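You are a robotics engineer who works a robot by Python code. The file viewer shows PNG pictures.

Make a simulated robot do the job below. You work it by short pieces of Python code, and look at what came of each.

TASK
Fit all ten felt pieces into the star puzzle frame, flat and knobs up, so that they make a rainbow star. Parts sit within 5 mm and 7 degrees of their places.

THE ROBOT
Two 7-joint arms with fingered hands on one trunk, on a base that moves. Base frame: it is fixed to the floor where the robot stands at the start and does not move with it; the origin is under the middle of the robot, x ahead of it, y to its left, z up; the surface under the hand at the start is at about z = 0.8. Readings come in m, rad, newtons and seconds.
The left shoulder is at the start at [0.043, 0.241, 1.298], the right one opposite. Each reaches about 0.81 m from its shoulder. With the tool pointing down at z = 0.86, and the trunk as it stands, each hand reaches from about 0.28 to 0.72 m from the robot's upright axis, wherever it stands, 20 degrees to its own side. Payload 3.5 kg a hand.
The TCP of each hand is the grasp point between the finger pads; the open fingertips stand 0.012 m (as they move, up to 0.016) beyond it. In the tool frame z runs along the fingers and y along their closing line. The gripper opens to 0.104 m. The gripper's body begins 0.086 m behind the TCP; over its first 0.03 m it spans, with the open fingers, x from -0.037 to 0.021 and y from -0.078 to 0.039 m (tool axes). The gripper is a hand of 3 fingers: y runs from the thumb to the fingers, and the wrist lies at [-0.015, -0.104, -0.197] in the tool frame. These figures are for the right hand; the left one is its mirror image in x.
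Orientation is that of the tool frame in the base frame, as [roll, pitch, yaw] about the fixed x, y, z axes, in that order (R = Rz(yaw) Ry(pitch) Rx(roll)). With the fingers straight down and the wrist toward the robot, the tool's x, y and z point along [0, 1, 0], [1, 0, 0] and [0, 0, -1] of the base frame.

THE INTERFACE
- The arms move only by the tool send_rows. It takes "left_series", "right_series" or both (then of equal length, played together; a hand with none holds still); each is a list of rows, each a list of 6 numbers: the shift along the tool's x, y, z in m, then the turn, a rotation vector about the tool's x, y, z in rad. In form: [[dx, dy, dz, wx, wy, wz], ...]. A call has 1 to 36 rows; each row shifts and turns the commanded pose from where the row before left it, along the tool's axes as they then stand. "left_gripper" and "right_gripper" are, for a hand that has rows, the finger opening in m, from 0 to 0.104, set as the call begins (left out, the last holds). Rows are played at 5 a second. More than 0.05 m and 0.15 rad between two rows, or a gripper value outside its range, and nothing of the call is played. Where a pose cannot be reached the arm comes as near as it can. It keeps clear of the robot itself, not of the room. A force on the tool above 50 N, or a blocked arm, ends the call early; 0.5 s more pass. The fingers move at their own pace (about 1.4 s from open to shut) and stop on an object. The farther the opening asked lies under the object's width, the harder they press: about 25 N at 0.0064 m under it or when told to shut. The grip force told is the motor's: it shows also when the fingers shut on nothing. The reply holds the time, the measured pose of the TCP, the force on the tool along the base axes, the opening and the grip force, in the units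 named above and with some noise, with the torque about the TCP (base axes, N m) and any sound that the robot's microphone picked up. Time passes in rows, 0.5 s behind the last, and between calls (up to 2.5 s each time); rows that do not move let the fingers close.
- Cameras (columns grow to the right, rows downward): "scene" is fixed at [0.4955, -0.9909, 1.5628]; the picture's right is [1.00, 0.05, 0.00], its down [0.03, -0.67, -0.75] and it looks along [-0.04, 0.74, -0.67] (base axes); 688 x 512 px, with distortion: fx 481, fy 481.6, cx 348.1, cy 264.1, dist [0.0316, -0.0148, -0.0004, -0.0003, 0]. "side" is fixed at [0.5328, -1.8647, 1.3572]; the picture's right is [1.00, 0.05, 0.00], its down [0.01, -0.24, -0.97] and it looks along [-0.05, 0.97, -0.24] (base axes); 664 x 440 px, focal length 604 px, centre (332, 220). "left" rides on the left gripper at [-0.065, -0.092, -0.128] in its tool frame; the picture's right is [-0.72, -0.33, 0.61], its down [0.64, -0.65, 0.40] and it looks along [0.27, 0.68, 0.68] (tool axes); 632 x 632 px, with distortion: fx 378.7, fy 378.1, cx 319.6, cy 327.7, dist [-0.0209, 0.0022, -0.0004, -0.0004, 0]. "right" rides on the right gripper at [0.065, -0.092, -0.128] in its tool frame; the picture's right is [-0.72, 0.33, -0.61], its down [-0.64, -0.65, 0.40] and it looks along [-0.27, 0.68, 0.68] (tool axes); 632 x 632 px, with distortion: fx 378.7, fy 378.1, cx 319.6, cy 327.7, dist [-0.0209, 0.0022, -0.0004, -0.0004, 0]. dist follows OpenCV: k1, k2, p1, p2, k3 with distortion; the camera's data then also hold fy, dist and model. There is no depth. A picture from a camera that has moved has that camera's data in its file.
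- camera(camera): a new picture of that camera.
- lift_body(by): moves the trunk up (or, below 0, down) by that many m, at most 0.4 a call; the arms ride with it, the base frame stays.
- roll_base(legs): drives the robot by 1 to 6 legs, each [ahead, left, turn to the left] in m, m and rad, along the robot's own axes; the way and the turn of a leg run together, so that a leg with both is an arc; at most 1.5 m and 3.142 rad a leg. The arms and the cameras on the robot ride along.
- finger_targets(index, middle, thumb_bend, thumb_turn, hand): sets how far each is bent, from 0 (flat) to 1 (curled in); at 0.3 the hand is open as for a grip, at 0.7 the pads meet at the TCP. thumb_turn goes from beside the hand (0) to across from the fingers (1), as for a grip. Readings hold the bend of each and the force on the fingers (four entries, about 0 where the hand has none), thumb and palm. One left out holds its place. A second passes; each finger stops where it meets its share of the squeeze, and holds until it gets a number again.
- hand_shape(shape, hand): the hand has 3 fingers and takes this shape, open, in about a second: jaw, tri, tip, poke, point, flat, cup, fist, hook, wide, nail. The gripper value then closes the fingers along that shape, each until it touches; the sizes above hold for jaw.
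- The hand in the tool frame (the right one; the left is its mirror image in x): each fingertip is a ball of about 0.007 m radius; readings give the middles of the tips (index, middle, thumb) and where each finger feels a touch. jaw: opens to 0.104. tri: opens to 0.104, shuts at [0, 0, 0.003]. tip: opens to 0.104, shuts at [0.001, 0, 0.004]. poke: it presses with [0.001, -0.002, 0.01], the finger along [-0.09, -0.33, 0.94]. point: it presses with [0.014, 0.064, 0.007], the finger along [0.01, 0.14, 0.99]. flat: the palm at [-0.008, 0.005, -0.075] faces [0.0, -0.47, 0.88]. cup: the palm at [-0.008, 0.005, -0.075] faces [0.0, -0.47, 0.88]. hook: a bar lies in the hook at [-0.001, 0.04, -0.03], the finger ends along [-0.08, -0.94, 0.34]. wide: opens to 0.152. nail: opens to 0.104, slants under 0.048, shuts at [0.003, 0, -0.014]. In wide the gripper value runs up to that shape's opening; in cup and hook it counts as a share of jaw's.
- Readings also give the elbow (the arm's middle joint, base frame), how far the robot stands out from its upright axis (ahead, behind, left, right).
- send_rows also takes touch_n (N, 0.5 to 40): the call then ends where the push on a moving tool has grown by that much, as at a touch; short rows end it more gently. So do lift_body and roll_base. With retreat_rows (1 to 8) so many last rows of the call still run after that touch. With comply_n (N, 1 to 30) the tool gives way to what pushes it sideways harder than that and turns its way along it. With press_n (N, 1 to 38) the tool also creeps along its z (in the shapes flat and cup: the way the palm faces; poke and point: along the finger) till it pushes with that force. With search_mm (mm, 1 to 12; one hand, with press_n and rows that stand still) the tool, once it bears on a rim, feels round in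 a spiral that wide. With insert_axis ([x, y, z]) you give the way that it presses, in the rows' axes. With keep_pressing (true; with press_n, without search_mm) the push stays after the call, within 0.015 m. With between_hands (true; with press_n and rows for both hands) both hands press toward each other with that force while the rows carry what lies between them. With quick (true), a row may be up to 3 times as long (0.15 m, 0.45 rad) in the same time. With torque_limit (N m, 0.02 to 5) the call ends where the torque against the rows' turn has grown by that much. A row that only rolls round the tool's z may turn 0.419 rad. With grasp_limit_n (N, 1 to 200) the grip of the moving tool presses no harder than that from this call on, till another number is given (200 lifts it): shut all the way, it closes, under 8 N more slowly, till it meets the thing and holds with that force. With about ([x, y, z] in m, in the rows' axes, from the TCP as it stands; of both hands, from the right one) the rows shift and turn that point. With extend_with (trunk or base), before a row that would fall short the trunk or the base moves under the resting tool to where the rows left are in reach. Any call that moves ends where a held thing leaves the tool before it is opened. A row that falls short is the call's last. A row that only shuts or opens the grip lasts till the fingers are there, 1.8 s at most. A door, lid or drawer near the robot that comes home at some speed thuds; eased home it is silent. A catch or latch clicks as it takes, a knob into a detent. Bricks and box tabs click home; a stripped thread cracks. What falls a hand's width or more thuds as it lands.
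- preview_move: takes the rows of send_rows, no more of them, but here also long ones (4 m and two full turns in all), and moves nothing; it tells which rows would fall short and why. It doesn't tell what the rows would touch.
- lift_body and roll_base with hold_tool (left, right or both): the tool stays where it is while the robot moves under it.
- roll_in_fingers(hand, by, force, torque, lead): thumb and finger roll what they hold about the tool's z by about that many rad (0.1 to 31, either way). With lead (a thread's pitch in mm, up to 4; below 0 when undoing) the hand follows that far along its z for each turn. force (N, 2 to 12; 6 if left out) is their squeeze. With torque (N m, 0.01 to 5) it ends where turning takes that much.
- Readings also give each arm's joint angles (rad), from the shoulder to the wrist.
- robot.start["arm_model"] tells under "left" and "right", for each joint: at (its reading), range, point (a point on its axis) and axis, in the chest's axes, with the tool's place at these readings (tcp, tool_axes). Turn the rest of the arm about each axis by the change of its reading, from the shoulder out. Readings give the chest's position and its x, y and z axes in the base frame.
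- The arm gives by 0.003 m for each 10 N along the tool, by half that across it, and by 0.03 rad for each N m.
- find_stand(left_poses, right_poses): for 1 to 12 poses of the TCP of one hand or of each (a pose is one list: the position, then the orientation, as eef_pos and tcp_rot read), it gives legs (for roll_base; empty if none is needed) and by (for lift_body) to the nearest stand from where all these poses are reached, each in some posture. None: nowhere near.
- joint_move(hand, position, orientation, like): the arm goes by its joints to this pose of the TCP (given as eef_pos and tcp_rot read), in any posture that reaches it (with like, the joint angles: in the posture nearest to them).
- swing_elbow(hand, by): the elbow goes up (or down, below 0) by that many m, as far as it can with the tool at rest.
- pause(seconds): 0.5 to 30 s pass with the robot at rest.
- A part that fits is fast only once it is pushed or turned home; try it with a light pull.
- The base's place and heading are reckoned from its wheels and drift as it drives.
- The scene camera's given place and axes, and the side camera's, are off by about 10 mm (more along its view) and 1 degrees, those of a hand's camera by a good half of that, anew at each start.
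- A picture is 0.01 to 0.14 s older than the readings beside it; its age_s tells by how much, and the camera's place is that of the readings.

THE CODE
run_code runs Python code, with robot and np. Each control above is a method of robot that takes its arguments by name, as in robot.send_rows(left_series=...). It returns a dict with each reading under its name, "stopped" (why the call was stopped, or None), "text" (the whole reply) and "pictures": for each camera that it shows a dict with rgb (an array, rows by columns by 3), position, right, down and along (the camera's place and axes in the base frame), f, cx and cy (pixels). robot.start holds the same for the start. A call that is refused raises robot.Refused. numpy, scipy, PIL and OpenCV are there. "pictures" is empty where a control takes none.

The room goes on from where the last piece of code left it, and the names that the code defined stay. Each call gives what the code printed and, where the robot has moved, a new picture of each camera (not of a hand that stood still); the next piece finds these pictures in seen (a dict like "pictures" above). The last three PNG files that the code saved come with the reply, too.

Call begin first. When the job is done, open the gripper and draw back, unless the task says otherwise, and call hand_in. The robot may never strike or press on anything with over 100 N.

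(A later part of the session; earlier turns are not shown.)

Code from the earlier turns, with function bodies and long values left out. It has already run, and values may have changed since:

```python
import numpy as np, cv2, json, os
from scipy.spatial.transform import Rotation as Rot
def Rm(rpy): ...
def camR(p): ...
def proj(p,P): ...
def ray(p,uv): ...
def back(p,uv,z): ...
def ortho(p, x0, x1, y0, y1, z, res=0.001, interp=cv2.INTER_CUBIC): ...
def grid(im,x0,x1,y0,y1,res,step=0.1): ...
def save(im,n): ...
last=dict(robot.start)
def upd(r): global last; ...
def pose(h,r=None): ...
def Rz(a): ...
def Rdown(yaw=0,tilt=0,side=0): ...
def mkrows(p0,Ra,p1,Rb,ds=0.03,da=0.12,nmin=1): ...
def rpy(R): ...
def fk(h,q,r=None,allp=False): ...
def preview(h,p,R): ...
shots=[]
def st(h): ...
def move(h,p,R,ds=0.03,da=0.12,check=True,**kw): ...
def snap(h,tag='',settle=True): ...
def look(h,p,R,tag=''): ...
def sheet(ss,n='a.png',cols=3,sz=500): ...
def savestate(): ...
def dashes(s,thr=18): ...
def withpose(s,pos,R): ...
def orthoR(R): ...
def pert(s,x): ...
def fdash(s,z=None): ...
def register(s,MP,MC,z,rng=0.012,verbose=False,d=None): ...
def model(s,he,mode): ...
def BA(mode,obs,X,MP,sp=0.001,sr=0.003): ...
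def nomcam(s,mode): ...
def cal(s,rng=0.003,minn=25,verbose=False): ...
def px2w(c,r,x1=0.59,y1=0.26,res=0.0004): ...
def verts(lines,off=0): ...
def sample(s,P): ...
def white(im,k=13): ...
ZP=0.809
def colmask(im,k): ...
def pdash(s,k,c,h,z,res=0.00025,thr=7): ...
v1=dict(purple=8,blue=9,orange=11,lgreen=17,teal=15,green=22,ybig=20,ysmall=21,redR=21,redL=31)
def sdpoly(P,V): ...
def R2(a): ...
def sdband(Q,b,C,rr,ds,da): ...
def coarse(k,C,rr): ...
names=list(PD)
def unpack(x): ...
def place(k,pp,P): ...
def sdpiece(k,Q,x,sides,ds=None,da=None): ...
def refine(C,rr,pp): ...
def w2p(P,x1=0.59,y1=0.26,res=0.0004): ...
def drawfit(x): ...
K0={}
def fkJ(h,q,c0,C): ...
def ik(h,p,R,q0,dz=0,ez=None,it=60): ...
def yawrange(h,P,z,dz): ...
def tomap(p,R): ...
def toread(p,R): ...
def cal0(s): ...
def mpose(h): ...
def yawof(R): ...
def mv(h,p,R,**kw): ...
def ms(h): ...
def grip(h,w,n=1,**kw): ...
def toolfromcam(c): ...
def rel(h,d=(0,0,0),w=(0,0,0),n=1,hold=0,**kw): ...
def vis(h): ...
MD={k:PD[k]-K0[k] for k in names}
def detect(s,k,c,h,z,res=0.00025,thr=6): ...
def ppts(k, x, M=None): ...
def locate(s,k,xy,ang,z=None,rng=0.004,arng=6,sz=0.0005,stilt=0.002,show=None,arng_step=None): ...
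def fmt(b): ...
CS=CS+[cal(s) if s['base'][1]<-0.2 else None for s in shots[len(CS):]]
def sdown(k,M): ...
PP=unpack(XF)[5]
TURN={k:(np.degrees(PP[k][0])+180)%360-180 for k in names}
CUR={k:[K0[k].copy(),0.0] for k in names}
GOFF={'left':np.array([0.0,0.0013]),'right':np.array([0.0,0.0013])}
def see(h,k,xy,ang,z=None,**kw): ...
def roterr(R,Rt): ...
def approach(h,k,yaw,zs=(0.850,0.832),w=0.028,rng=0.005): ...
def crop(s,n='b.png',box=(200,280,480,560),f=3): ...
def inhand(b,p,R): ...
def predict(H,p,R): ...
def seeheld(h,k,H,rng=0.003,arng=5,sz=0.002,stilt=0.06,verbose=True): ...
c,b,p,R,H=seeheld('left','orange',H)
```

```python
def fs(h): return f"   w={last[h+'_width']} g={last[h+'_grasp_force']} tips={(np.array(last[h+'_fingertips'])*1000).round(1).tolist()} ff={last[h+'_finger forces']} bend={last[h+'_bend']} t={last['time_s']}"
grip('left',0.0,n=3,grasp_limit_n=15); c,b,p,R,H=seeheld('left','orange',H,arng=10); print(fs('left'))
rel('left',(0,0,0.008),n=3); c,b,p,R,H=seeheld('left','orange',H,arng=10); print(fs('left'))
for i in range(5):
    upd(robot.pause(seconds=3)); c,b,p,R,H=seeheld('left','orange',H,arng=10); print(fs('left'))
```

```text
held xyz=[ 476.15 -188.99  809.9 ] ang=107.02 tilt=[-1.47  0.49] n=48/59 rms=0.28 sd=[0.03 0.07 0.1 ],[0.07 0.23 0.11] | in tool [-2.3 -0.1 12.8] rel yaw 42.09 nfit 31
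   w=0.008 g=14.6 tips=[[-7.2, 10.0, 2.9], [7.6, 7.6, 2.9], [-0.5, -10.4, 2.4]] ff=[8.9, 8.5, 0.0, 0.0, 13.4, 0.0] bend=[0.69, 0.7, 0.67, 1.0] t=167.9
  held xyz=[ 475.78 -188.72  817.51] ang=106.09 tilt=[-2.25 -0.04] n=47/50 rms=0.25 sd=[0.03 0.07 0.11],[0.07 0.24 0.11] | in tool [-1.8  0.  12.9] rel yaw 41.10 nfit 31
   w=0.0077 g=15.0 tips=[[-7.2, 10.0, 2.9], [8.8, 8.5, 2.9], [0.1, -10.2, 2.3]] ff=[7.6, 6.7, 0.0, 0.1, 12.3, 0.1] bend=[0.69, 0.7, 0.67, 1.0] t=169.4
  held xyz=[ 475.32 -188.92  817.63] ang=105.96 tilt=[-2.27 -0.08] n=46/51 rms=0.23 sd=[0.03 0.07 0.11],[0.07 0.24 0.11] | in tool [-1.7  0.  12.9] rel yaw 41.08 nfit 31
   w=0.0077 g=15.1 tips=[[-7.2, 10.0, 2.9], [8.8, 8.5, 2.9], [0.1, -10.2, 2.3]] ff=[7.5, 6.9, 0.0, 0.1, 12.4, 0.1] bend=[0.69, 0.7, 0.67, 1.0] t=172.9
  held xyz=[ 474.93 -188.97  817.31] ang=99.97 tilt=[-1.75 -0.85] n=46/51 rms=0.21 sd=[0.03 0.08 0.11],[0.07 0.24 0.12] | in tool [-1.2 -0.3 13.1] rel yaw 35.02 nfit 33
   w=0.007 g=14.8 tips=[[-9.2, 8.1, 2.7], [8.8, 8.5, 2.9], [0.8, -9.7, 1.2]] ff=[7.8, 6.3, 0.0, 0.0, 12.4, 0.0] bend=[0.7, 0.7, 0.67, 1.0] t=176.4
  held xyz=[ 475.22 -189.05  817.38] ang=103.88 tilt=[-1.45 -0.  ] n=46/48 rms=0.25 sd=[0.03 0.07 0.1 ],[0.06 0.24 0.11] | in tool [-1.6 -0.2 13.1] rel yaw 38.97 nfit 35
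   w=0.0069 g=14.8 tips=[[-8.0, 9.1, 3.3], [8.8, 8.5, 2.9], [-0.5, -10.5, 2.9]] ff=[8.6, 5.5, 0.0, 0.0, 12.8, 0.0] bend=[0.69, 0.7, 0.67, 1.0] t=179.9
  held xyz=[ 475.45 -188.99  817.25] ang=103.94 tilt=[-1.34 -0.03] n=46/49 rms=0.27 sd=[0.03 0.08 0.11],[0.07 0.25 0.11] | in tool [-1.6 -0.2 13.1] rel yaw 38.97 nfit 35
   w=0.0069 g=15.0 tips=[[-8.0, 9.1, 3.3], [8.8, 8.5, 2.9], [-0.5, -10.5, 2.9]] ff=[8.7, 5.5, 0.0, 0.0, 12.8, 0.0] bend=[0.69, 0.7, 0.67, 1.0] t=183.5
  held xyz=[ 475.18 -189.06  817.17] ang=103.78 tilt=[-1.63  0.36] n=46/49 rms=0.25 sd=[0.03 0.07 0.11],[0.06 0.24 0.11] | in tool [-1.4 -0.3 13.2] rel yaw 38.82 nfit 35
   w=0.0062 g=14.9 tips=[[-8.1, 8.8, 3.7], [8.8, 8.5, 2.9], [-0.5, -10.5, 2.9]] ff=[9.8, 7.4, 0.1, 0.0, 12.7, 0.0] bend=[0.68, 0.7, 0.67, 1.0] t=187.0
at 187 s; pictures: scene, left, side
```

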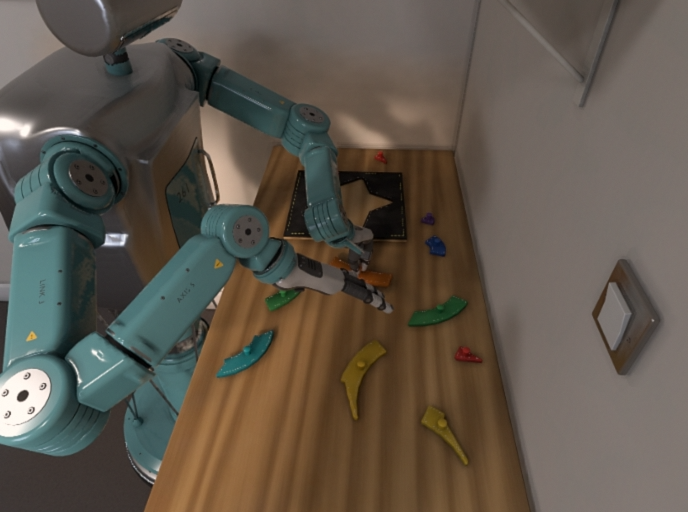

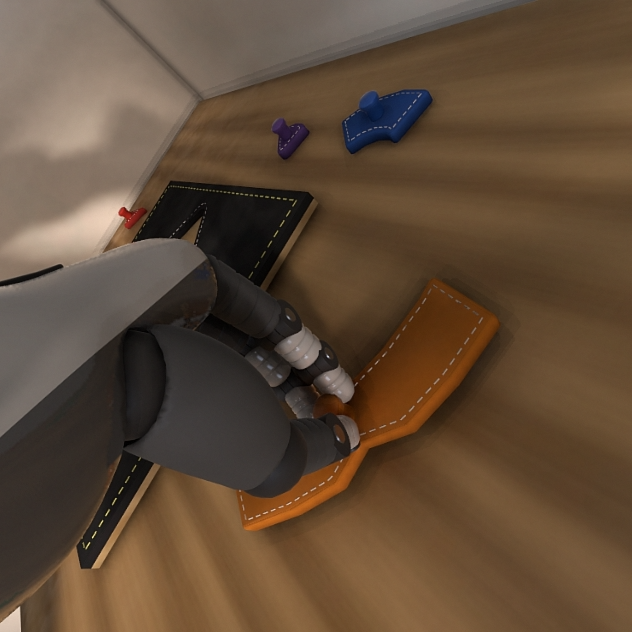

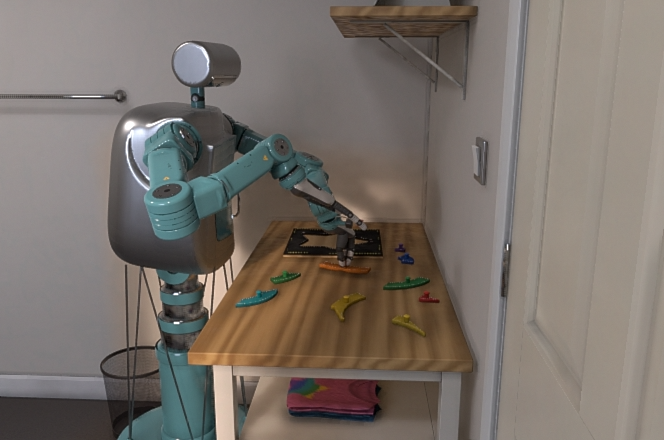

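```python
def watch(h,k,n,dt=2.0):
    global H,c,b,p,R
    out=[]
    for i in range(n):
        upd(robot.pause(seconds=dt)); c,b,p,R,H=seeheld(h,k,H,arng=10,verbose=False)
        print(f"  t={last['time_s']} in tool {(H[0]*1000).round(1)} rel {((np.degrees(b['x'][3])-yawof(R)+180)%360-180):.2f} tilt {np.degrees(b['x'][4:]).round(1)} w={last[h+'_width']} g={last[h+'_grasp_force']} ff={last[h+'_finger forces']} bend={last[h+'_bend']}")
r=upd(robot.finger_targets(hand='left',index=0.69,middle=0.70,thumb_bend=0.67)); print(r['stopped'],fs('left'))
watch('left','orange',9)
print(r['text'])
```

```text
None    w=0.0095 g=2.0 tips=[[-6.8, 9.9, 5.0], [12.3, 6.0, 3.7], [0.4, -13.8, 3.4]] ff=[1.2, 0.6, 0.0, 0.0, 1.7, 0.0] bend=[0.67, 0.7, 0.68, 1.0] t=187.9
  t=190.4 in tool [-2.2  0.5 17.7] rel 49.85 tilt [-7.1  1.7] w=0.0097 g=3.2 ff=[2.8, 0.6, 0.0, 0.0, 3.2, 0.0] bend=[0.59, 0.68, 0.67, 1.0]
  t=192.9 in tool [-2.2  0.6 17.8] rel 49.96 tilt [-6.6  1.7] w=0.0097 g=3.7 ff=[2.9, 0.6, 0.0, 0.0, 3.2, 0.0] bend=[0.59, 0.68, 0.68, 1.0]
  t=195.4 in tool [-2.2  0.6 17.8] rel 49.97 tilt [-6.6  1.7] w=0.0097 g=3.5 ff=[2.9, 0.7, 0.0, 0.0, 3.2, 0.1] bend=[0.59, 0.68, 0.68, 1.0]
  t=197.9 in tool [-2.2  0.6 17.8] rel 50.00 tilt [-6.7  1.7] w=0.0097 g=3.1 ff=[3.0, 0.6, 0.0, 0.0, 3.2, 0.0] bend=[0.59, 0.68, 0.68, 1.0]
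  t=200.4 in tool [-2.1  0.7 17.8] rel 50.00 tilt [-6.6  1.7] w=0.0097 g=3.6 ff=[2.9, 0.6, 0.0, 0.0, 3.2, 0.0] bend=[0.59, 0.68, 0.68, 1.0]
  t=202.9 in tool [-2.2  0.7 17.8] rel 50.01 tilt [-6.6  1.6] w=0.0097 g=3.8 ff=[3.0, 0.6, 0.0, 0.0, 3.2, 0.0] bend=[0.59, 0.68, 0.68, 1.0]
  t=205.4 in tool [-2.2  0.7 17.8] rel 50.02 tilt [-6.6  1.6] w=0.0097 g=3.7 ff=[3.0, 0.7, 0.1, 0.1, 3.1, 0.0] bend=[0.59, 0.68, 0.68, 1.0]
  t=207.9 in tool [-2.1  0.7 17.9] rel 50.03 tilt [-6.7  1.7] w=0.0097 g=3.3 ff=[3.0, 0.7, 0.1, 0.0, 3.2, 0.0] bend=[0.59, 0.68, 0.68, 1.0]
  t=210.4 in tool [-2.1  0.7 17.8] rel 50.04 tilt [-6.6  1.6] w=0.0097 g=3.8 ff=[2.9, 0.7, 0.1, 0.1, 3.2, 0.0] bend=[0.59, 0.68, 0.68, 1.0]
time_s: 187.9
left_eef_pos: [0.4736, -0.1893, 0.829]
left_tcp_rot: [-3.141, 0.003, 2.707]
left_contact_force: [-0.4, -0.1, 0.3]
left_mean force: [0.05, 0.05, -0.18]
left_wrist_torque: [0.02, -0.04, 0.01]
left_width: 0.0095
left_grasp_force: 2.0
left_shape: fingers
left_bend: [0.67, 0.7, 0.68, 1.0]
left_finger forces: [1.2, 0.6, 0.0, 0.0, 1.7, 0.0]
left_fingertips: [[-0.0068, 0.0099, 0.005], [0.0123, 0.006, 0.0037], [0.0004, -0.0138, 0.0034]]
left_touch: [[-0.0028, 0.0048, 0.0045], [0.0053, 0.0021, 0.0036], [-0.0001, -0.0068, 0.0038]]
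left_joint angles: [1.318, -0.042, -1.623, 1.339, 0.815, -1.979, 2.491]
left_elbow: [0.3451, -0.009, 1.0703]
right_eef_pos: [0.4242, -0.4878, 0.9909]
right_tcp_rot: [-3.132, 0.006, 1.754]
right_contact_force: [0.8, 0.4, 0.7]
right_mean force: [0.12, 0.17, -0.05]
right_wrist_torque: [0.0, 0.02, 0.0]
right_width: 0.0002
right_grasp_force: 0.1
right_shape: flat
right_bend: [0.0, 0.0, 0.32, 0.0]
right_finger forces: [0.0, 0.0, 0.1, 0.0, 0.0, 0.0]
right_fingertips: [[0.0115, 0.0961, -0.0245], [-0.0107, 0.1061, -0.0189], [0.0411, 0.0572, -0.0471]]
right_joint angles: [0.712, 1.204, -0.44, 2.403, 1.023, -1.452, 0.764]
right_elbow: [0.1582, -0.7288, 1.0998]
trunk travel left (down, up): [-0.285, 0.47]
robot x, y, heading: [0.0009, -0.2114, 0.011]
stands out: [0.541, 0.24, 0.295, 0.592]
chest position: [0.0505, -0.211, 1.1903]
chest axes: [[0.9901, 0.0044, -0.1404], [-0.0044, 1.0, 0.0], [0.1404, 0.0006, 0.9901]]
at 210 s; pictures: scene, left, side
```

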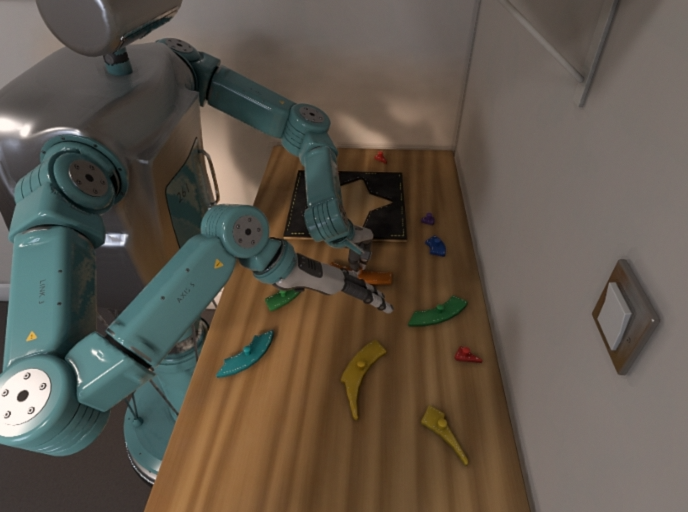

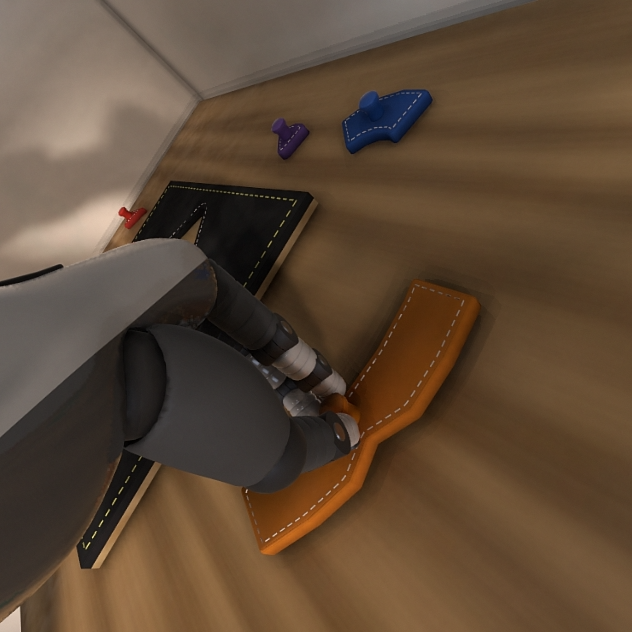

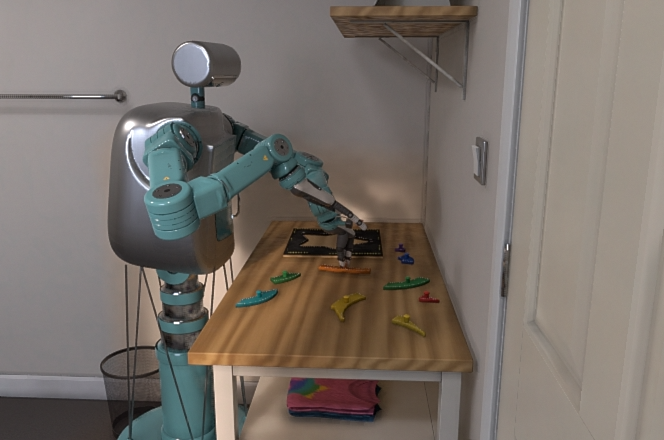

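```python
rel('left',(0,0,-0.002),n=2,touch_n=3)
grip('left',0.028,n=3); print(last['left_shape'],fs('left'))
rel('left',(0,0,0.03),n=4)
upd(robot.hand_shape(shape='tri',hand='left')); grip('left',0.028)
c,b,p,R=see('left','orange',[0.475,-0.189],112,rng=0.006,arng=12); print(fmt(b)); CUR['orange']=[b['x'][:2],np.degrees(b['x'][3])]
c,b,p,R=approach('left','orange',-45); H=inhand(b,p,R)
for w in (0.018,0.013,0.009):
    grip('left',w,n=2,grasp_limit_n=200); c,b,p,R,H=seeheld('left','orange',H,arng=10); print(fs('left'))
```

```text
tri    w=0.0297 g=0.0 tips=[[-9.2, 20.3, 3.6], [9.3, 21.1, 4.5], [-0.2, -21.6, 2.8]] ff=[0.1, 0.0, 0.0, 0.0, 0.0, 0.0] bend=[0.59, 0.59, 0.58, 1.0] t=212.9
xyz=[ 475.01 -188.33  808.89] ang=114.18 tilt=[0.01 0.09] n=50/72 rms=0.28 sd=[0.04 0.07 0.13],[0.06 0.11 0.11]
  see xyz=[ 473.41 -187.75  808.75] ang=114.11 tilt=[-0.02  0.1 ] n=54/68 rms=0.29 sd=[0.08 0.03 0.15],[0.04 0.11 0.11] tool [ 474.6 -186.4  849.2] nfit 0
  see xyz=[ 473.9  -187.89  809.74] ang=114.13 tilt=[-0.08  0.05] n=46/57 rms=0.26 sd=[0.09 0.04 0.16],[0.05 0.14 0.1 ] tool [ 473.5 -186.1  833.9] nfit 0
  see xyz=[ 474.07 -188.59  809.62] ang=114.06 tilt=[-0.16  0.03] n=38/51 rms=0.26 sd=[0.07 0.05 0.15],[0.06 0.2  0.1 ] tool [ 474.7 -188.8  822.2] knob in tool [-0.2 -0.6 12.5]
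left p=[ 474.8 -189.7  821.3] yaw=-45.28 z-axis=[-0.    -0.003] F=[0.6, 0.0, 0.7] w=0.0292 g=0.0 el=[0.35 0.13 1.14] q=[ 1.6   0.44 -2.    1.8   0.74 -0.68  1.03]
  held xyz=[ 477.13 -192.04  809.71] ang=116.38 tilt=[-0.69  0.03] n=37/57 rms=0.26 sd=[0.11 0.05 0.17],[0.06 0.31 0.19] | in tool [-0.4  4.  12.5] rel yaw 161.65 nfit 0
   w=0.0183 g=0.1 tips=[[-9.8, 15.6, 3.9], [8.6, 16.9, 3.9], [0.5, -18.3, 3.6]] ff=[0.1, 0.4, 0.0, 0.0, 1.0, 0.0] bend=[0.63, 0.63, 0.63, 1.0] t=228.2
  held xyz=[ 476.79 -191.74  809.99] ang=124.07 tilt=[ 0.09 -0.64] n=32/41 rms=0.26 sd=[0.14 0.1  0.22],[0.1  0.39 0.35] | in tool [-0.7  4.8 11.9] rel yaw 169.33 nfit 0
   w=0.0135 g=2.8 tips=[[-7.9, 12.6, 3.2], [9.7, 12.1, 3.9], [-0.7, -9.6, 1.9]] ff=[0.7, 2.2, 0.0, 0.0, 1.7, 0.0] bend=[0.67, 0.67, 0.65, 1.0] t=230.1
  held xyz=[ 476.8  -193.04  809.53] ang=123.99 tilt=[ 0.01 -0.55] n=32/44 rms=0.26 sd=[0.15 0.1  0.27],[0.11 0.44 0.37] | in tool [-1.4  4.6 12.3] rel yaw 169.25 nfit 0
   w=0.0086 g=1.7 tips=[[-8.8, 11.9, 3.8], [7.9, 12.3, 4.8], [-0.2, -11.6, 3.9]] ff=[0.9, 1.8, 0.0, 0.1, 1.4, 0.1] bend=[0.66, 0.66, 0.67, 1.0] t=231.5
at 232 s; pictures: scene, left, side
```

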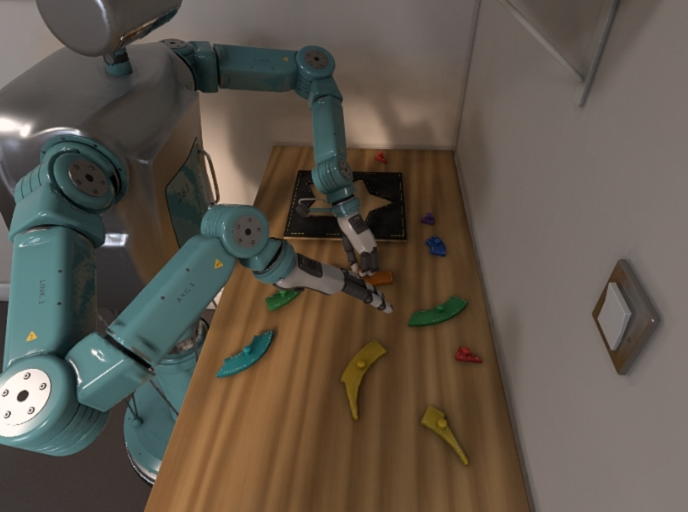

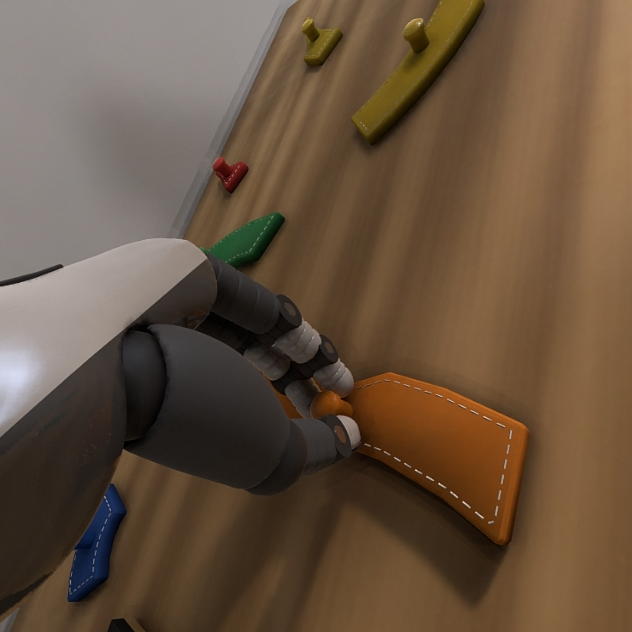

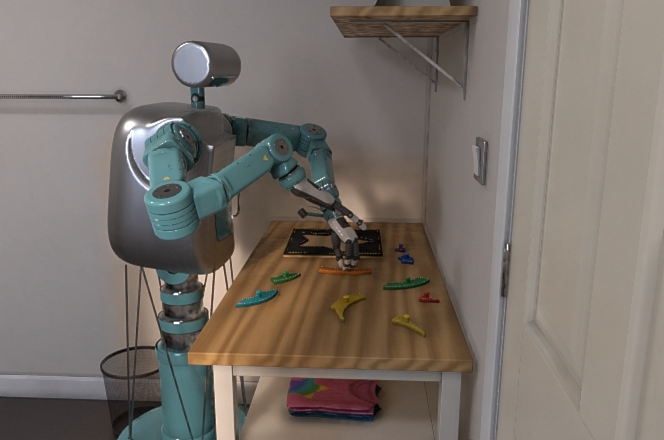

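```python
grip('left',0.026,n=2); rel('left',(0,0,0.012),n=3)
c,b,p,R=see('left','orange',b['x'][:2],np.degrees(b['x'][3]),rng=0.006,arng=10); print(fmt(b)); CUR['orange']=[b['x'][:2],np.degrees(b['x'][3])]
ZG=0.824
c,b,p,R=approach('left','orange',-45,w=0.026); H=inhand(b,p,R)
for w in (0.016,0.006):
    grip('left',w,n=2); c,b,p,R,H=seeheld('left','orange',H,arng=10); print(fs('left'))
rel('left',(0,0,0.010),n=3)
watch('left','orange',10)
```

```text
xyz=[ 475.71 -193.07  809.2 ] ang=124.02 tilt=[-0.    0.04] n=44/64 rms=0.26 sd=[0.09 0.04 0.16],[0.05 0.11 0.1 ]
  see xyz=[ 475.69 -191.86  809.7 ] ang=124.05 tilt=[-0.04  0.07] n=46/59 rms=0.27 sd=[0.09 0.04 0.18],[0.05 0.12 0.11] tool [ 476.1 -190.2  848. ] nfit 0
  see xyz=[ 475.93 -192.17  809.95] ang=124.10 tilt=[-0.04  0.05] n=42/55 rms=0.26 sd=[0.09 0.05 0.17],[0.05 0.12 0.1 ] tool [ 477.  -191.3  832.4] nfit 0
  see xyz=[ 476.19 -192.2   809.64] ang=124.05 tilt=[-0.01  0.08] n=42/60 rms=0.23 sd=[0.09 0.04 0.16],[0.05 0.11 0.11] tool [ 477.4 -191.2  824.9] knob in tool [-1.6 -0.1 15.2]
left p=[ 477.7 -191.5  825.4] yaw=-45.28 z-axis=[0.004 0.002] F=[-0.1, -0.1, 0.1] w=0.027 g=0.1 el=[0.35 0.14 1.14] q=[ 1.6   0.44 -1.99  1.79  0.74 -0.69  1.02]
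  held xyz=[ 479.34 -194.84  809.72] ang=124.03 tilt=[-0.56 -0.28] n=33/49 rms=0.21 sd=[0.12 0.08 0.22],[0.08 0.41 0.3 ] | in tool [-1.3  4.  15.2] rel yaw 169.28 nfit 0
   w=0.0157 g=0.2 tips=[[-7.5, 15.2, 4.0], [8.5, 14.8, 3.7], [-0.2, -16.1, 2.9]] ff=[0.0, 0.0, 0.1, 0.0, 0.0, 0.1] bend=[0.63, 0.64, 0.64, 1.0] t=242.5
  held xyz=[ 479.27 -193.77  810.74] ang=127.31 tilt=[ 1.96 -0.45] n=32/41 rms=0.22 sd=[0.14 0.09 0.23],[0.09 0.38 0.33] | in tool [-0.5  3.2 14.1] rel yaw 172.56 nfit 0
   w=0.0077 g=5.8 tips=[[-9.0, 8.9, 4.4], [9.3, 10.5, 2.9], [0.2, -11.9, 1.6]] ff=[2.8, 3.5, 0.0, 0.1, 5.0, 0.0] bend=[0.69, 0.68, 0.67, 1.0] t=244.1
  t=247.7 in tool [-0.3  3.5 14.9] rel 170.89 tilt [0.8 0.2] w=0.0072 g=5.1 ff=[2.8, 4.0, 0.0, 0.0, 5.0, 0.1] bend=[0.69, 0.68, 0.67, 1.0]
  t=250.2 in tool [-0.8  3.6 14.7] rel 170.76 tilt [0.9 0.6] w=0.0079 g=6.0 ff=[2.0, 3.4, 0.0, 0.0, 4.5, 0.0] bend=[0.69, 0.68, 0.67, 1.0]
  t=252.7 in tool [-0.8  3.7 14.9] rel 171.72 tilt [0.9 0.5] w=0.0076 g=5.9 ff=[2.3, 3.3, 0.0, 0.0, 4.7, 0.0] bend=[0.69, 0.68, 0.67, 1.0]
  t=255.2 in tool [-0.8  3.7 14.9] rel 171.71 tilt [1.  0.5] w=0.0076 g=6.3 ff=[2.3, 3.4, 0.0, 0.1, 4.7, 0.0] bend=[0.69, 0.68, 0.67, 1.0]
  t=257.7 in tool [-0.8  3.7 14.9] rel 171.70 tilt [1.  0.5] w=0.0076 g=5.5 ff=[2.4, 3.5, 0.0, 0.0, 4.7, 0.0] bend=[0.69, 0.68, 0.67, 1.0]
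  t=260.2 in tool [-0.8  3.7 14.9] rel 171.70 tilt [0.8 0.5] w=0.0076 g=6.1 ff=[2.2, 3.4, 0.1, 0.0, 4.7, 0.1] bend=[0.69, 0.68, 0.67, 1.0]
  t=262.7 in tool [-0.8  3.7 14.9] rel 171.70 tilt [0.9 0.5] w=0.0076 g=5.8 ff=[2.3, 3.4, 0.1, 0.0, 4.7, 0.0] bend=[0.69, 0.68, 0.67, 1.0]
  t=265.2 in tool [-0.8  3.7 14.9] rel 171.70 tilt [0.9 0.5] w=0.0076 g=5.8 ff=[2.4, 3.4, 0.0, 0.0, 4.7, 0.0] bend=[0.69, 0.68, 0.67, 1.0]
  t=267.7 in tool [-0.8  3.7 14.8] rel 171.71 tilt [1.1 0.4] w=0.0076 g=6.0 ff=[2.3, 3.4, 0.0, 0.0, 4.8, 0.0] bend=[0.69, 0.68, 0.67, 1.0]
  t=270.2 in tool [-0.8  3.7 14.9] rel 171.69 tilt [0.9 0.6] w=0.0076 g=5.9 ff=[2.3, 3.4, 0.0, 0.0, 4.8, 0.1] bend=[0.69, 0.68, 0.67, 1.0]
at 270 s; pictures: scene, left, side
```

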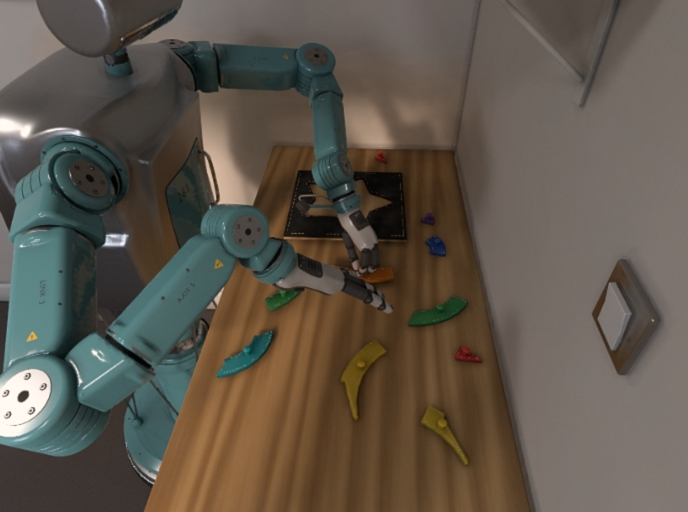

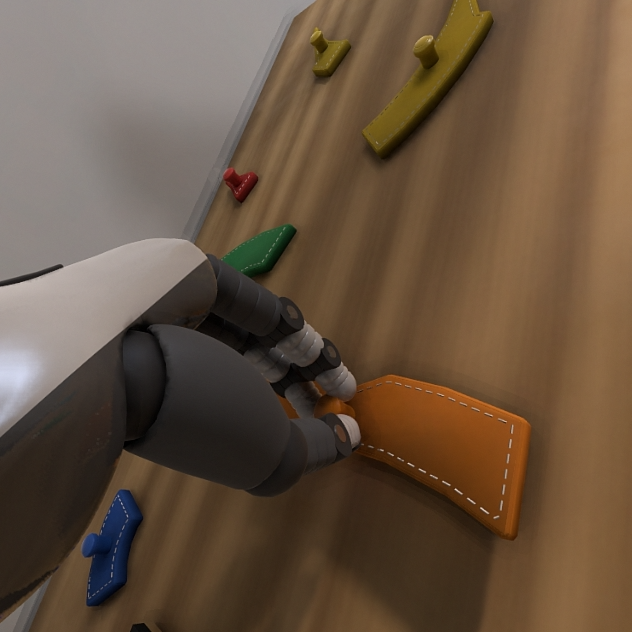

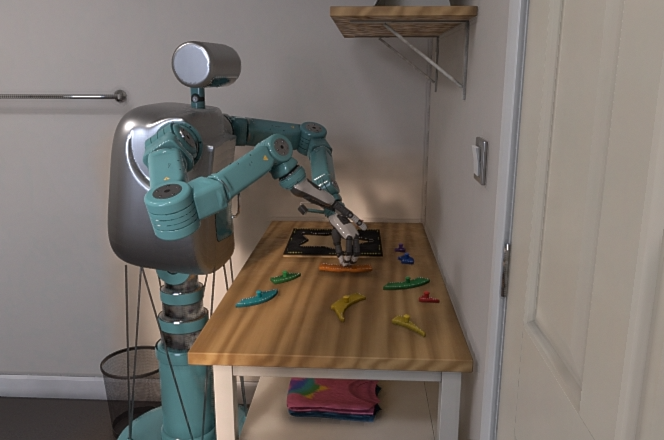

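```python
def overlay(c,k,x,box=(230,330,560,570),f=3):
    im=cv2.resize(c['rgb'][box[1]:box[3],box[0]:box[2]],None,fx=f,fy=f,interpolation=cv2.INTER_CUBIC); im=np.clip(im*1.3,0,255).astype(np.uint8)
    tr=lambda P:np.round((proj(c,P)-box[:2]+.5)*f).astype(np.int32)
    for q in tr(ppts(k,x)): cv2.circle(im,tuple(map(int,q)),2,(0,255,255),-1)
    t=np.linspace(0,2*np.pi,40); C=np.c_[np.cos(t),np.sin(t)]; up=Rot.from_rotvec([x[4],x[5],0]).as_matrix()[:,2]
    cv2.polylines(im,[tr(ppts(k,x,C*0.0075)+up*0.016)],True,(255,255,255),1); cv2.polylines(im,[tr(ppts(k,x,C*0.0055))],True,(255,255,255),1)
    return im
N=len(shots); ims=[]
for i,g in ((N-13,(476.19,-192.2,124.05,809.6)),(N-12,(479.34,-194.84,124.03,809.7)),(N-12,(476.19,-192.2,124.05,809.6)),(N-11,(479.27,-193.77,127.31,810.7))):
    cc=cal(shots[i]); bb=locate(cc,'orange',np.array(g[:2])/1000,g[2],g[3]/1000,rng=0.001,arng=1); print(i,fmt(bb),bb['score']); ims.append(overlay(cc,'orange',bb['x'],f=2.5))
save(np.vstack([np.hstack(ims[:2]),np.hstack(ims[2:])]),'a.png')
```

```text
101 xyz=[ 476.17 -192.19  809.67] ang=124.06 tilt=[0.   0.09] n=42/60 rms=0.23 sd=[0.09 0.04 0.15],[0.05 0.11 0.11] 36.68607181783182
102 xyz=[ 479.22 -194.76  809.87] ang=124.09 tilt=[-0.05 -0.05] n=33/51 rms=0.22 sd=[0.08 0.07 0.17],[0.07 0.13 0.12] 29.19114007711446
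102 xyz=[ 474.5  -194.11  809.67] ang=123.38 tilt=[-0.68 -0.01] n=22/49 rms=0.39 sd=[0.14 0.12 0.31],[0.16 0.55 0.11] 15.381434633719268
103 xyz=[ 479.42 -193.92  810.05] ang=127.13 tilt=[ 0.27 -0.01] n=33/40 rms=0.28 sd=[0.12 0.09 0.27],[0.08 0.33 0.11] 27.313595228474263
at 270 s; pictures: a.png
```

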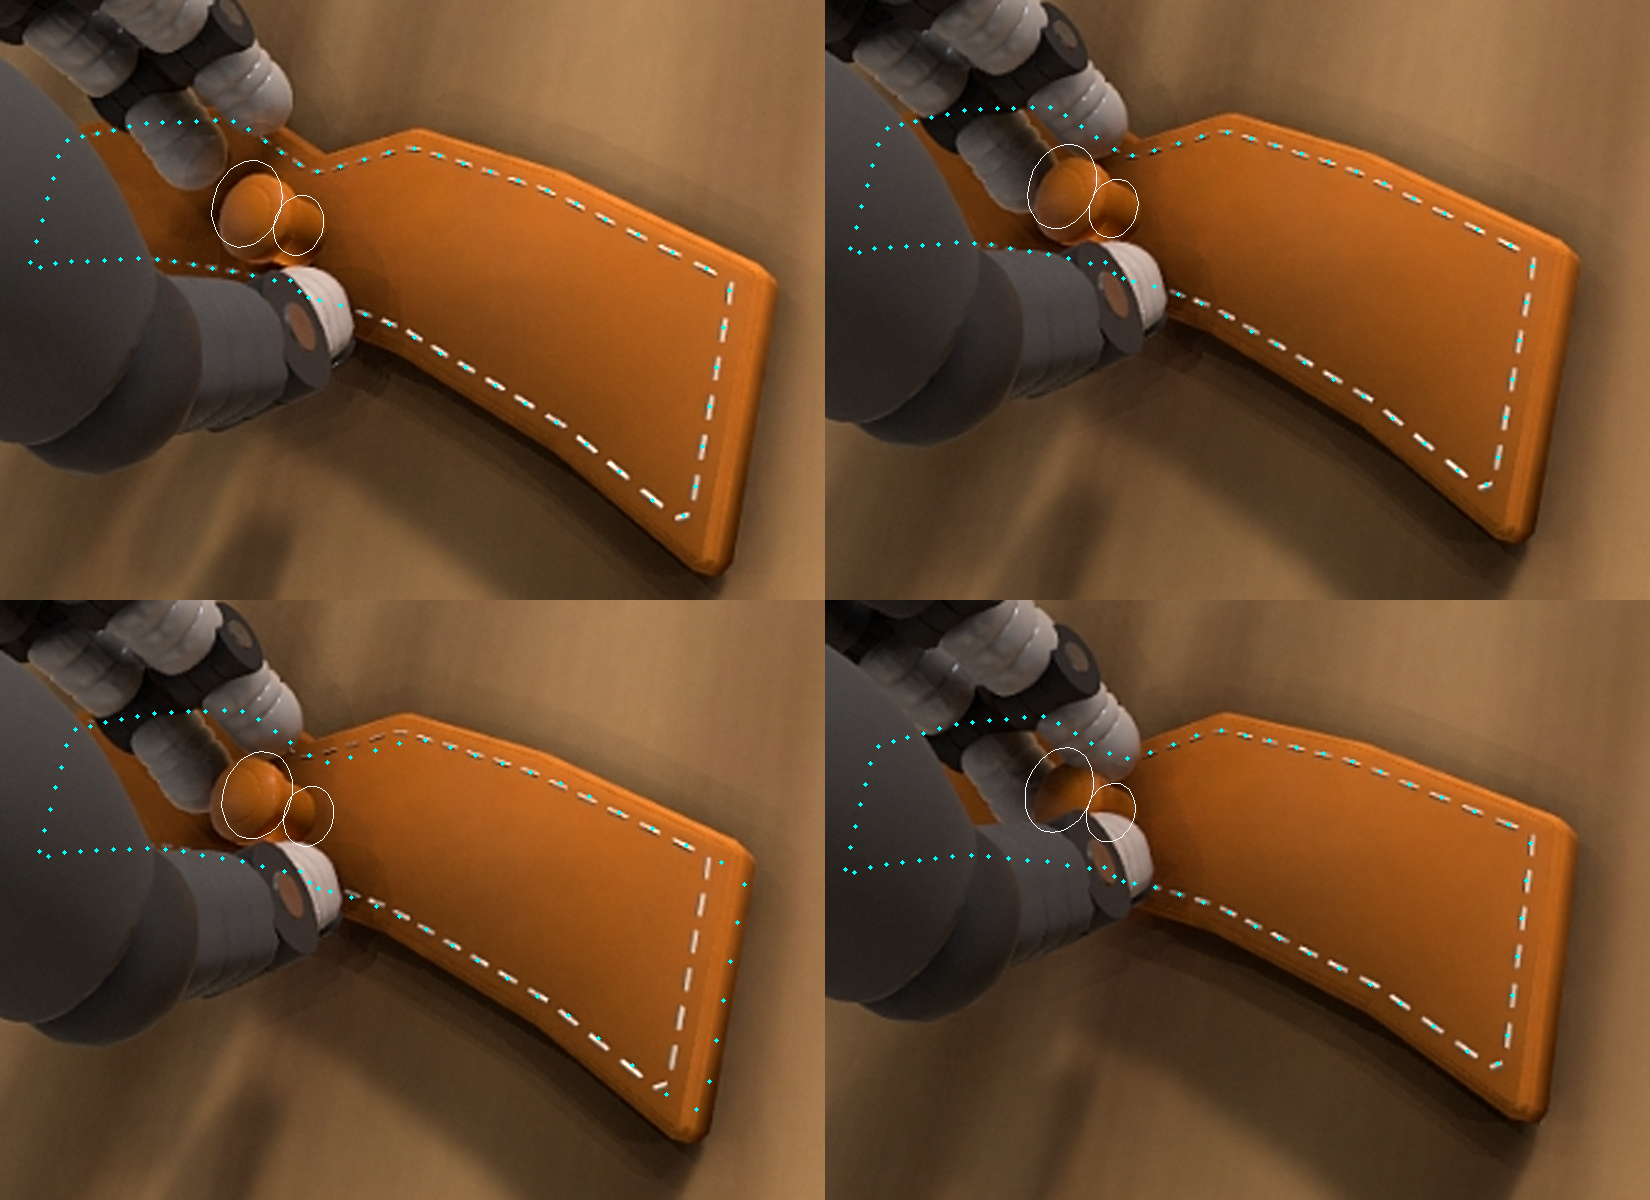

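```python
def pview(c,k,x,hh,h=0.016,res=0.0001):
    g=h-(np.arange(int(2*h/res))+.5)*res; X,Y=np.meshgrid(g,g,indexing='ij'); up=Rot.from_rotvec([x[4],x[5],0]).as_matrix()[:,2]
    uv=proj(c,ppts(k,x,np.c_[X.ravel(),Y.ravel()])+up*hh).astype(np.float32).reshape(*X.shape,2)
    im=cv2.remap(c['rgb'],uv[...,0],uv[...,1],cv2.INTER_CUBIC); im=np.clip(im*(170/np.percentile(im.max(-1),90)),0,255).astype(np.uint8)
    n=len(g)//2; cv2.circle(im,(n,n),int((0.0075 if hh>0.005 else 0.0055)/res),(255,255,255),1); cv2.drawMarker(im,(n,n),(255,255,255),0,10); return im
idx=[i for i,s in enumerate(shots) if s['tag']=='orange']; print(idx[:4])
V4=[]
for i,xy,a in ((idx[2],(.4755,-.1874),0.1),(101,(.4762,-.1922),124.05),(44,K0['orange'],0),(11,K0['orange'],0)):
    cc=cal(shots[i]); bb=locate(cc,'orange',xy,a,rng=0.002,arng=1); V4.append((cc,bb['x']))
sheet([pview(cc,'orange',x,hh) for hh in (0,0.013,0.0145,0.016) for cc,x in V4],'a.png',4,320)
```

```text
[62, 63, 64, 65]
at 270 s; pictures: a.png
```

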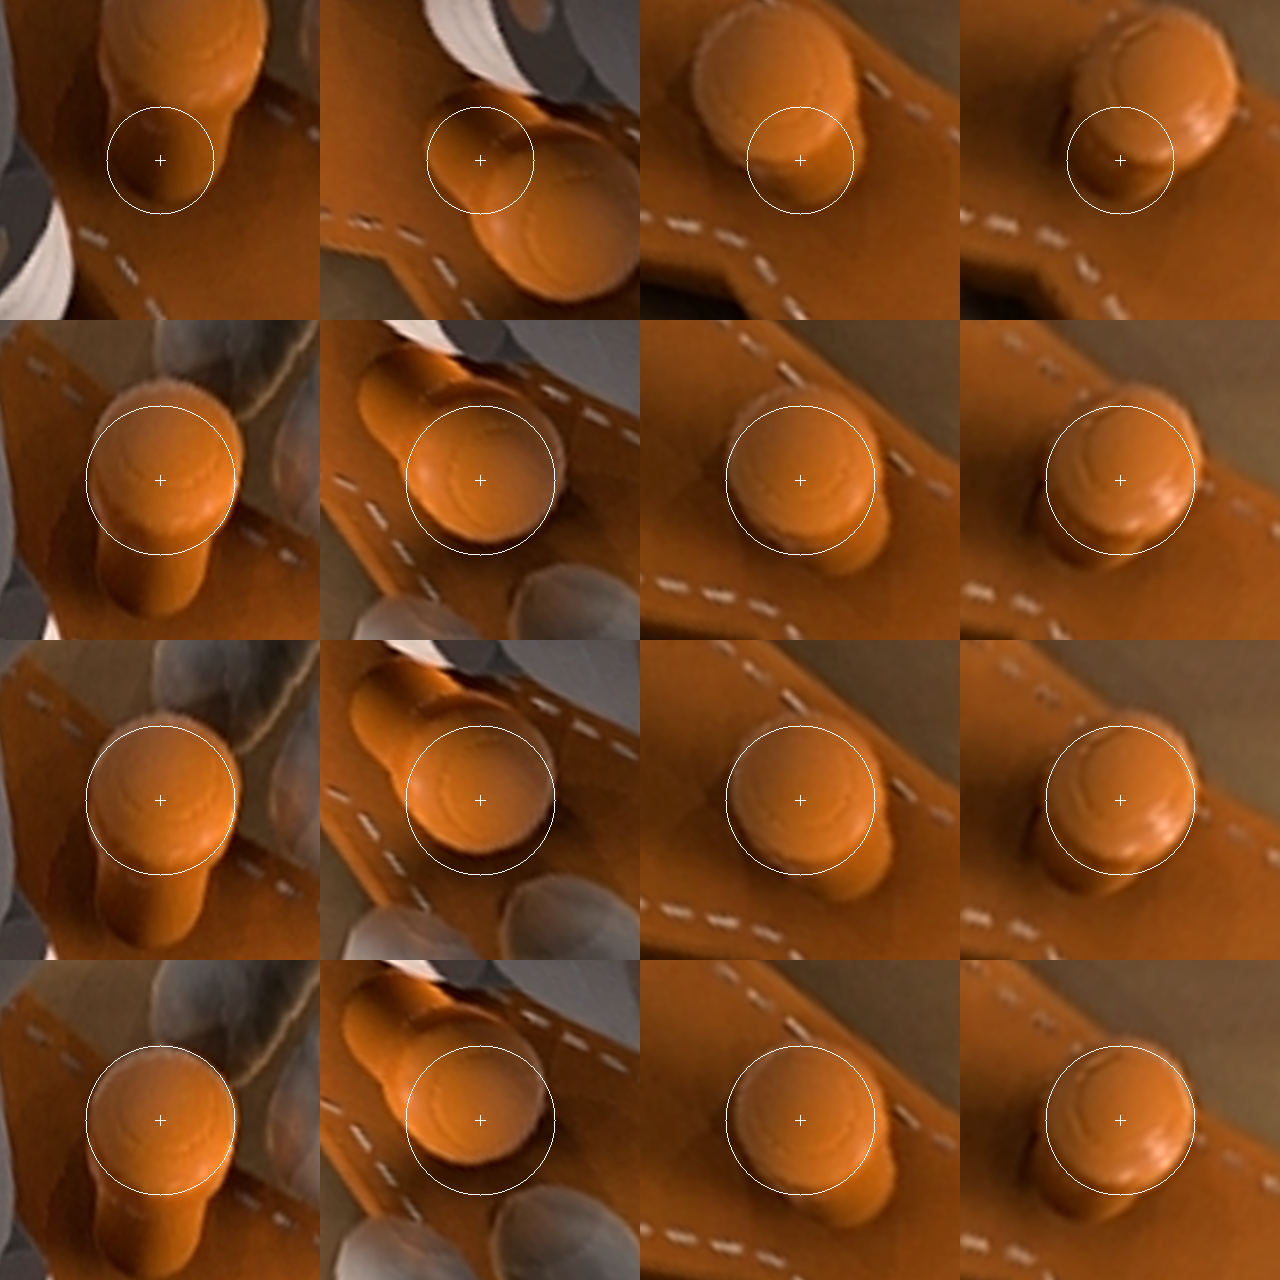

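```python
for k in names:
    s=CS[v1[k]]; d=np.r_[K0[k],0.825]-s['position']; dl=d[:2]/d[2]*(-0.0025)
    if k=='orange': dl=np.array([0.0016,-0.0005]); H=(H[0]+H[1]@np.r_[dl,0],H[1])
    K0[k]=K0[k]+dl; MD[k]=MD[k]-dl; CUR[k][0]=CUR[k][0]+R2(np.radians(CUR[k][1]))@dl
KT={k:place(k,PP[k],K0[k]) for k in names}
GOFF['left']=np.array([-0.0002,0.0018]); GOFF['right']=np.array([0.0,0.0016]); ZP=0.8093; ZG=0.823
ZIN=0.8162; BIAS={k:np.zeros(2) for k in names}
def wrap(a): return (a+180)%360-180
def err(k,x,T=None):
    T=T or (KT[k]+BIAS[k],TURN[k])
    e=ppts(k,x)[:,:2]-(MD[k]@R2(np.radians(T[1])).T+T[0])
    return np.linalg.norm(e,axis=1).max(),x[:2]-T[0],wrap(np.degrees(x[3])-T[1])
def efmt(k,x,T=None):
    m,d,a=err(k,x,T); return f"[{k} off {(d*1000).round(2)} mm {a:.2f} deg max {m*1000:.2f} z {x[2]*1000:.1f} tilt {np.degrees(x[4:]).round(1)}]"
def toolfor(H,xy,z,ang,level=0.0,R=None):
    # tool pose (pointing down) that puts the held piece at xy,z,ang
    q,a=predict(H,np.zeros(3),Rdown(0)); Rt=Rdown(wrap(ang-a)); return np.r_[xy,z]-Rt@H[0],Rt
def correct(h,k,b,p,R,T,z,level=True,step=0.004,**kw):
    x=b['x']; w=np.array([0,0,np.radians(wrap(T[1]-np.degrees(x[3])))])
    if level: w[:2]=-np.clip(x[4:],-0.06,0.06)*level
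    Rw=Rot.from_rotvec(w).as_matrix(); d=np.r_[T[0],z]-Rw@(x[:3]-p)-p
    return rel(h,d,w,n=max(1,int(np.ceil(np.linalg.norm(d)/step)),int(np.ceil(np.linalg.norm(w)/0.04))),**kw)
def carry(h,k,T,ztr=0.868,via=()):
    global H,c,b,p,R
    p,R=mpose(h); rel(h,(0,0,0.006),n=2); p,R=mpose(h); rel(h,(0,0,ztr-p[2]),n=4)
    pt,Rt=toolfor(H,T[0],0,T[1]); pt[2]=ztr; print('  place yaw',round(yawof(Rt),1))
    for v in via: mv(h,v[0],v[1],ds=0.02,da=0.08)
    mv(h,pt,Rt,ds=0.02,da=0.08); c,b,p,R,H=seeheld(h,k,H,arng=10)
def lineup(h,k,T,z,tol=0.0007,nmax=6,level=1.0,**kw):
    global H,c,b,p,R
    for i in range(nmax):
        correct(h,k,b,p,R,T,z,level=level,touch_n=4); c,b,p,R,H=seeheld(h,k,H,arng=8,verbose=False,**kw); print('  ',efmt(k,b['x'],T),'n',b['n'],'nfit',c['nfit'],'F',last[h+'_contact_force'])
        if err(k,b['x'],T)[0]<tol and abs(b['x'][2]-z)<0.0012: return True
    return False
k='orange'; T=(KT[k],TURN[k])
carry('left',k,T); print(ms('left'))
lineup('left',k,T,0.836,tol=0.002); lineup('left',k,T,0.8265); print(ms('left'),fs('left'))
save(overlay(c,k,b['x'],box=(100,200,632,632),f=2),'a.png')
```

```text
place yaw 7.5
  held xyz=[480.69  64.39 854.34] ang=179.45 tilt=[0.7  1.53] n=32/42 rms=0.30 sd=[0.14 0.1  0.24],[0.09 0.37 0.35] | in tool [ 0.  2. 14.] rel yaw 171.95 nfit 85
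left p=[478.7  63.7 868.6] yaw=7.55 z-axis=[ 0.002 -0.002] F=[-0.4, 0.8, -0.9] w=0.0076 g=5.2 el=[0.23 0.28 1.17] q=[ 1.64  1.08 -1.95  2.14  0.6  -1.1   1.53]
   [orange off [-1.23 -0.08] mm 0.24 deg max 1.53 z 835.5 tilt [-0.4  0.1]] n 32 nfit 86 F [-0.8, -0.6, -0.6]
   [orange off [ 0.37 -0.27] mm -0.31 deg max 0.86 z 826.4 tilt [ 0.8 -0.3]] n 30 nfit 87 F [-0.1, 0.0, -0.9]
   [orange off [0.33 0.6 ] mm 0.22 deg max 0.80 z 826.3 tilt [ 0.1 -0.4]] n 30 nfit 88 F [-0.4, 0.1, -0.3]
   [orange off [ 0.04 -0.55] mm -0.26 deg max 0.83 z 826.0 tilt [-0.2  0.5]] n 31 nfit 87 F [0.4, 0.3, 0.1]
   [orange off [-0.41  0.07] mm 0.17 deg max 0.63 z 826.7 tilt [ 0.1 -0.3]] n 30 nfit 88 F [0.1, 0.4, -0.8]
left p=[476.6  64.9 839.5] yaw=7.52 z-axis=[ 0.029 -0.019] F=[0.1, 0.4, -0.8] w=0.0076 g=6.2 el=[0.23 0.28 1.15] q=[ 1.55  1.07 -1.96  2.11  0.47 -1.05  1.61]    w=0.0076 g=6.2 tips=[[-9.0, 9.3, 4.3], [9.8, 9.6, 4.0], [-0.2, -9.7, 2.0]] ff=[2.3, 3.5, 0.1, 0.0, 4.7, 0.0] bend=[0.69, 0.68, 0.67, 1.0] t=282.7
at 283 s; pictures: scene, left, side, a.png
```

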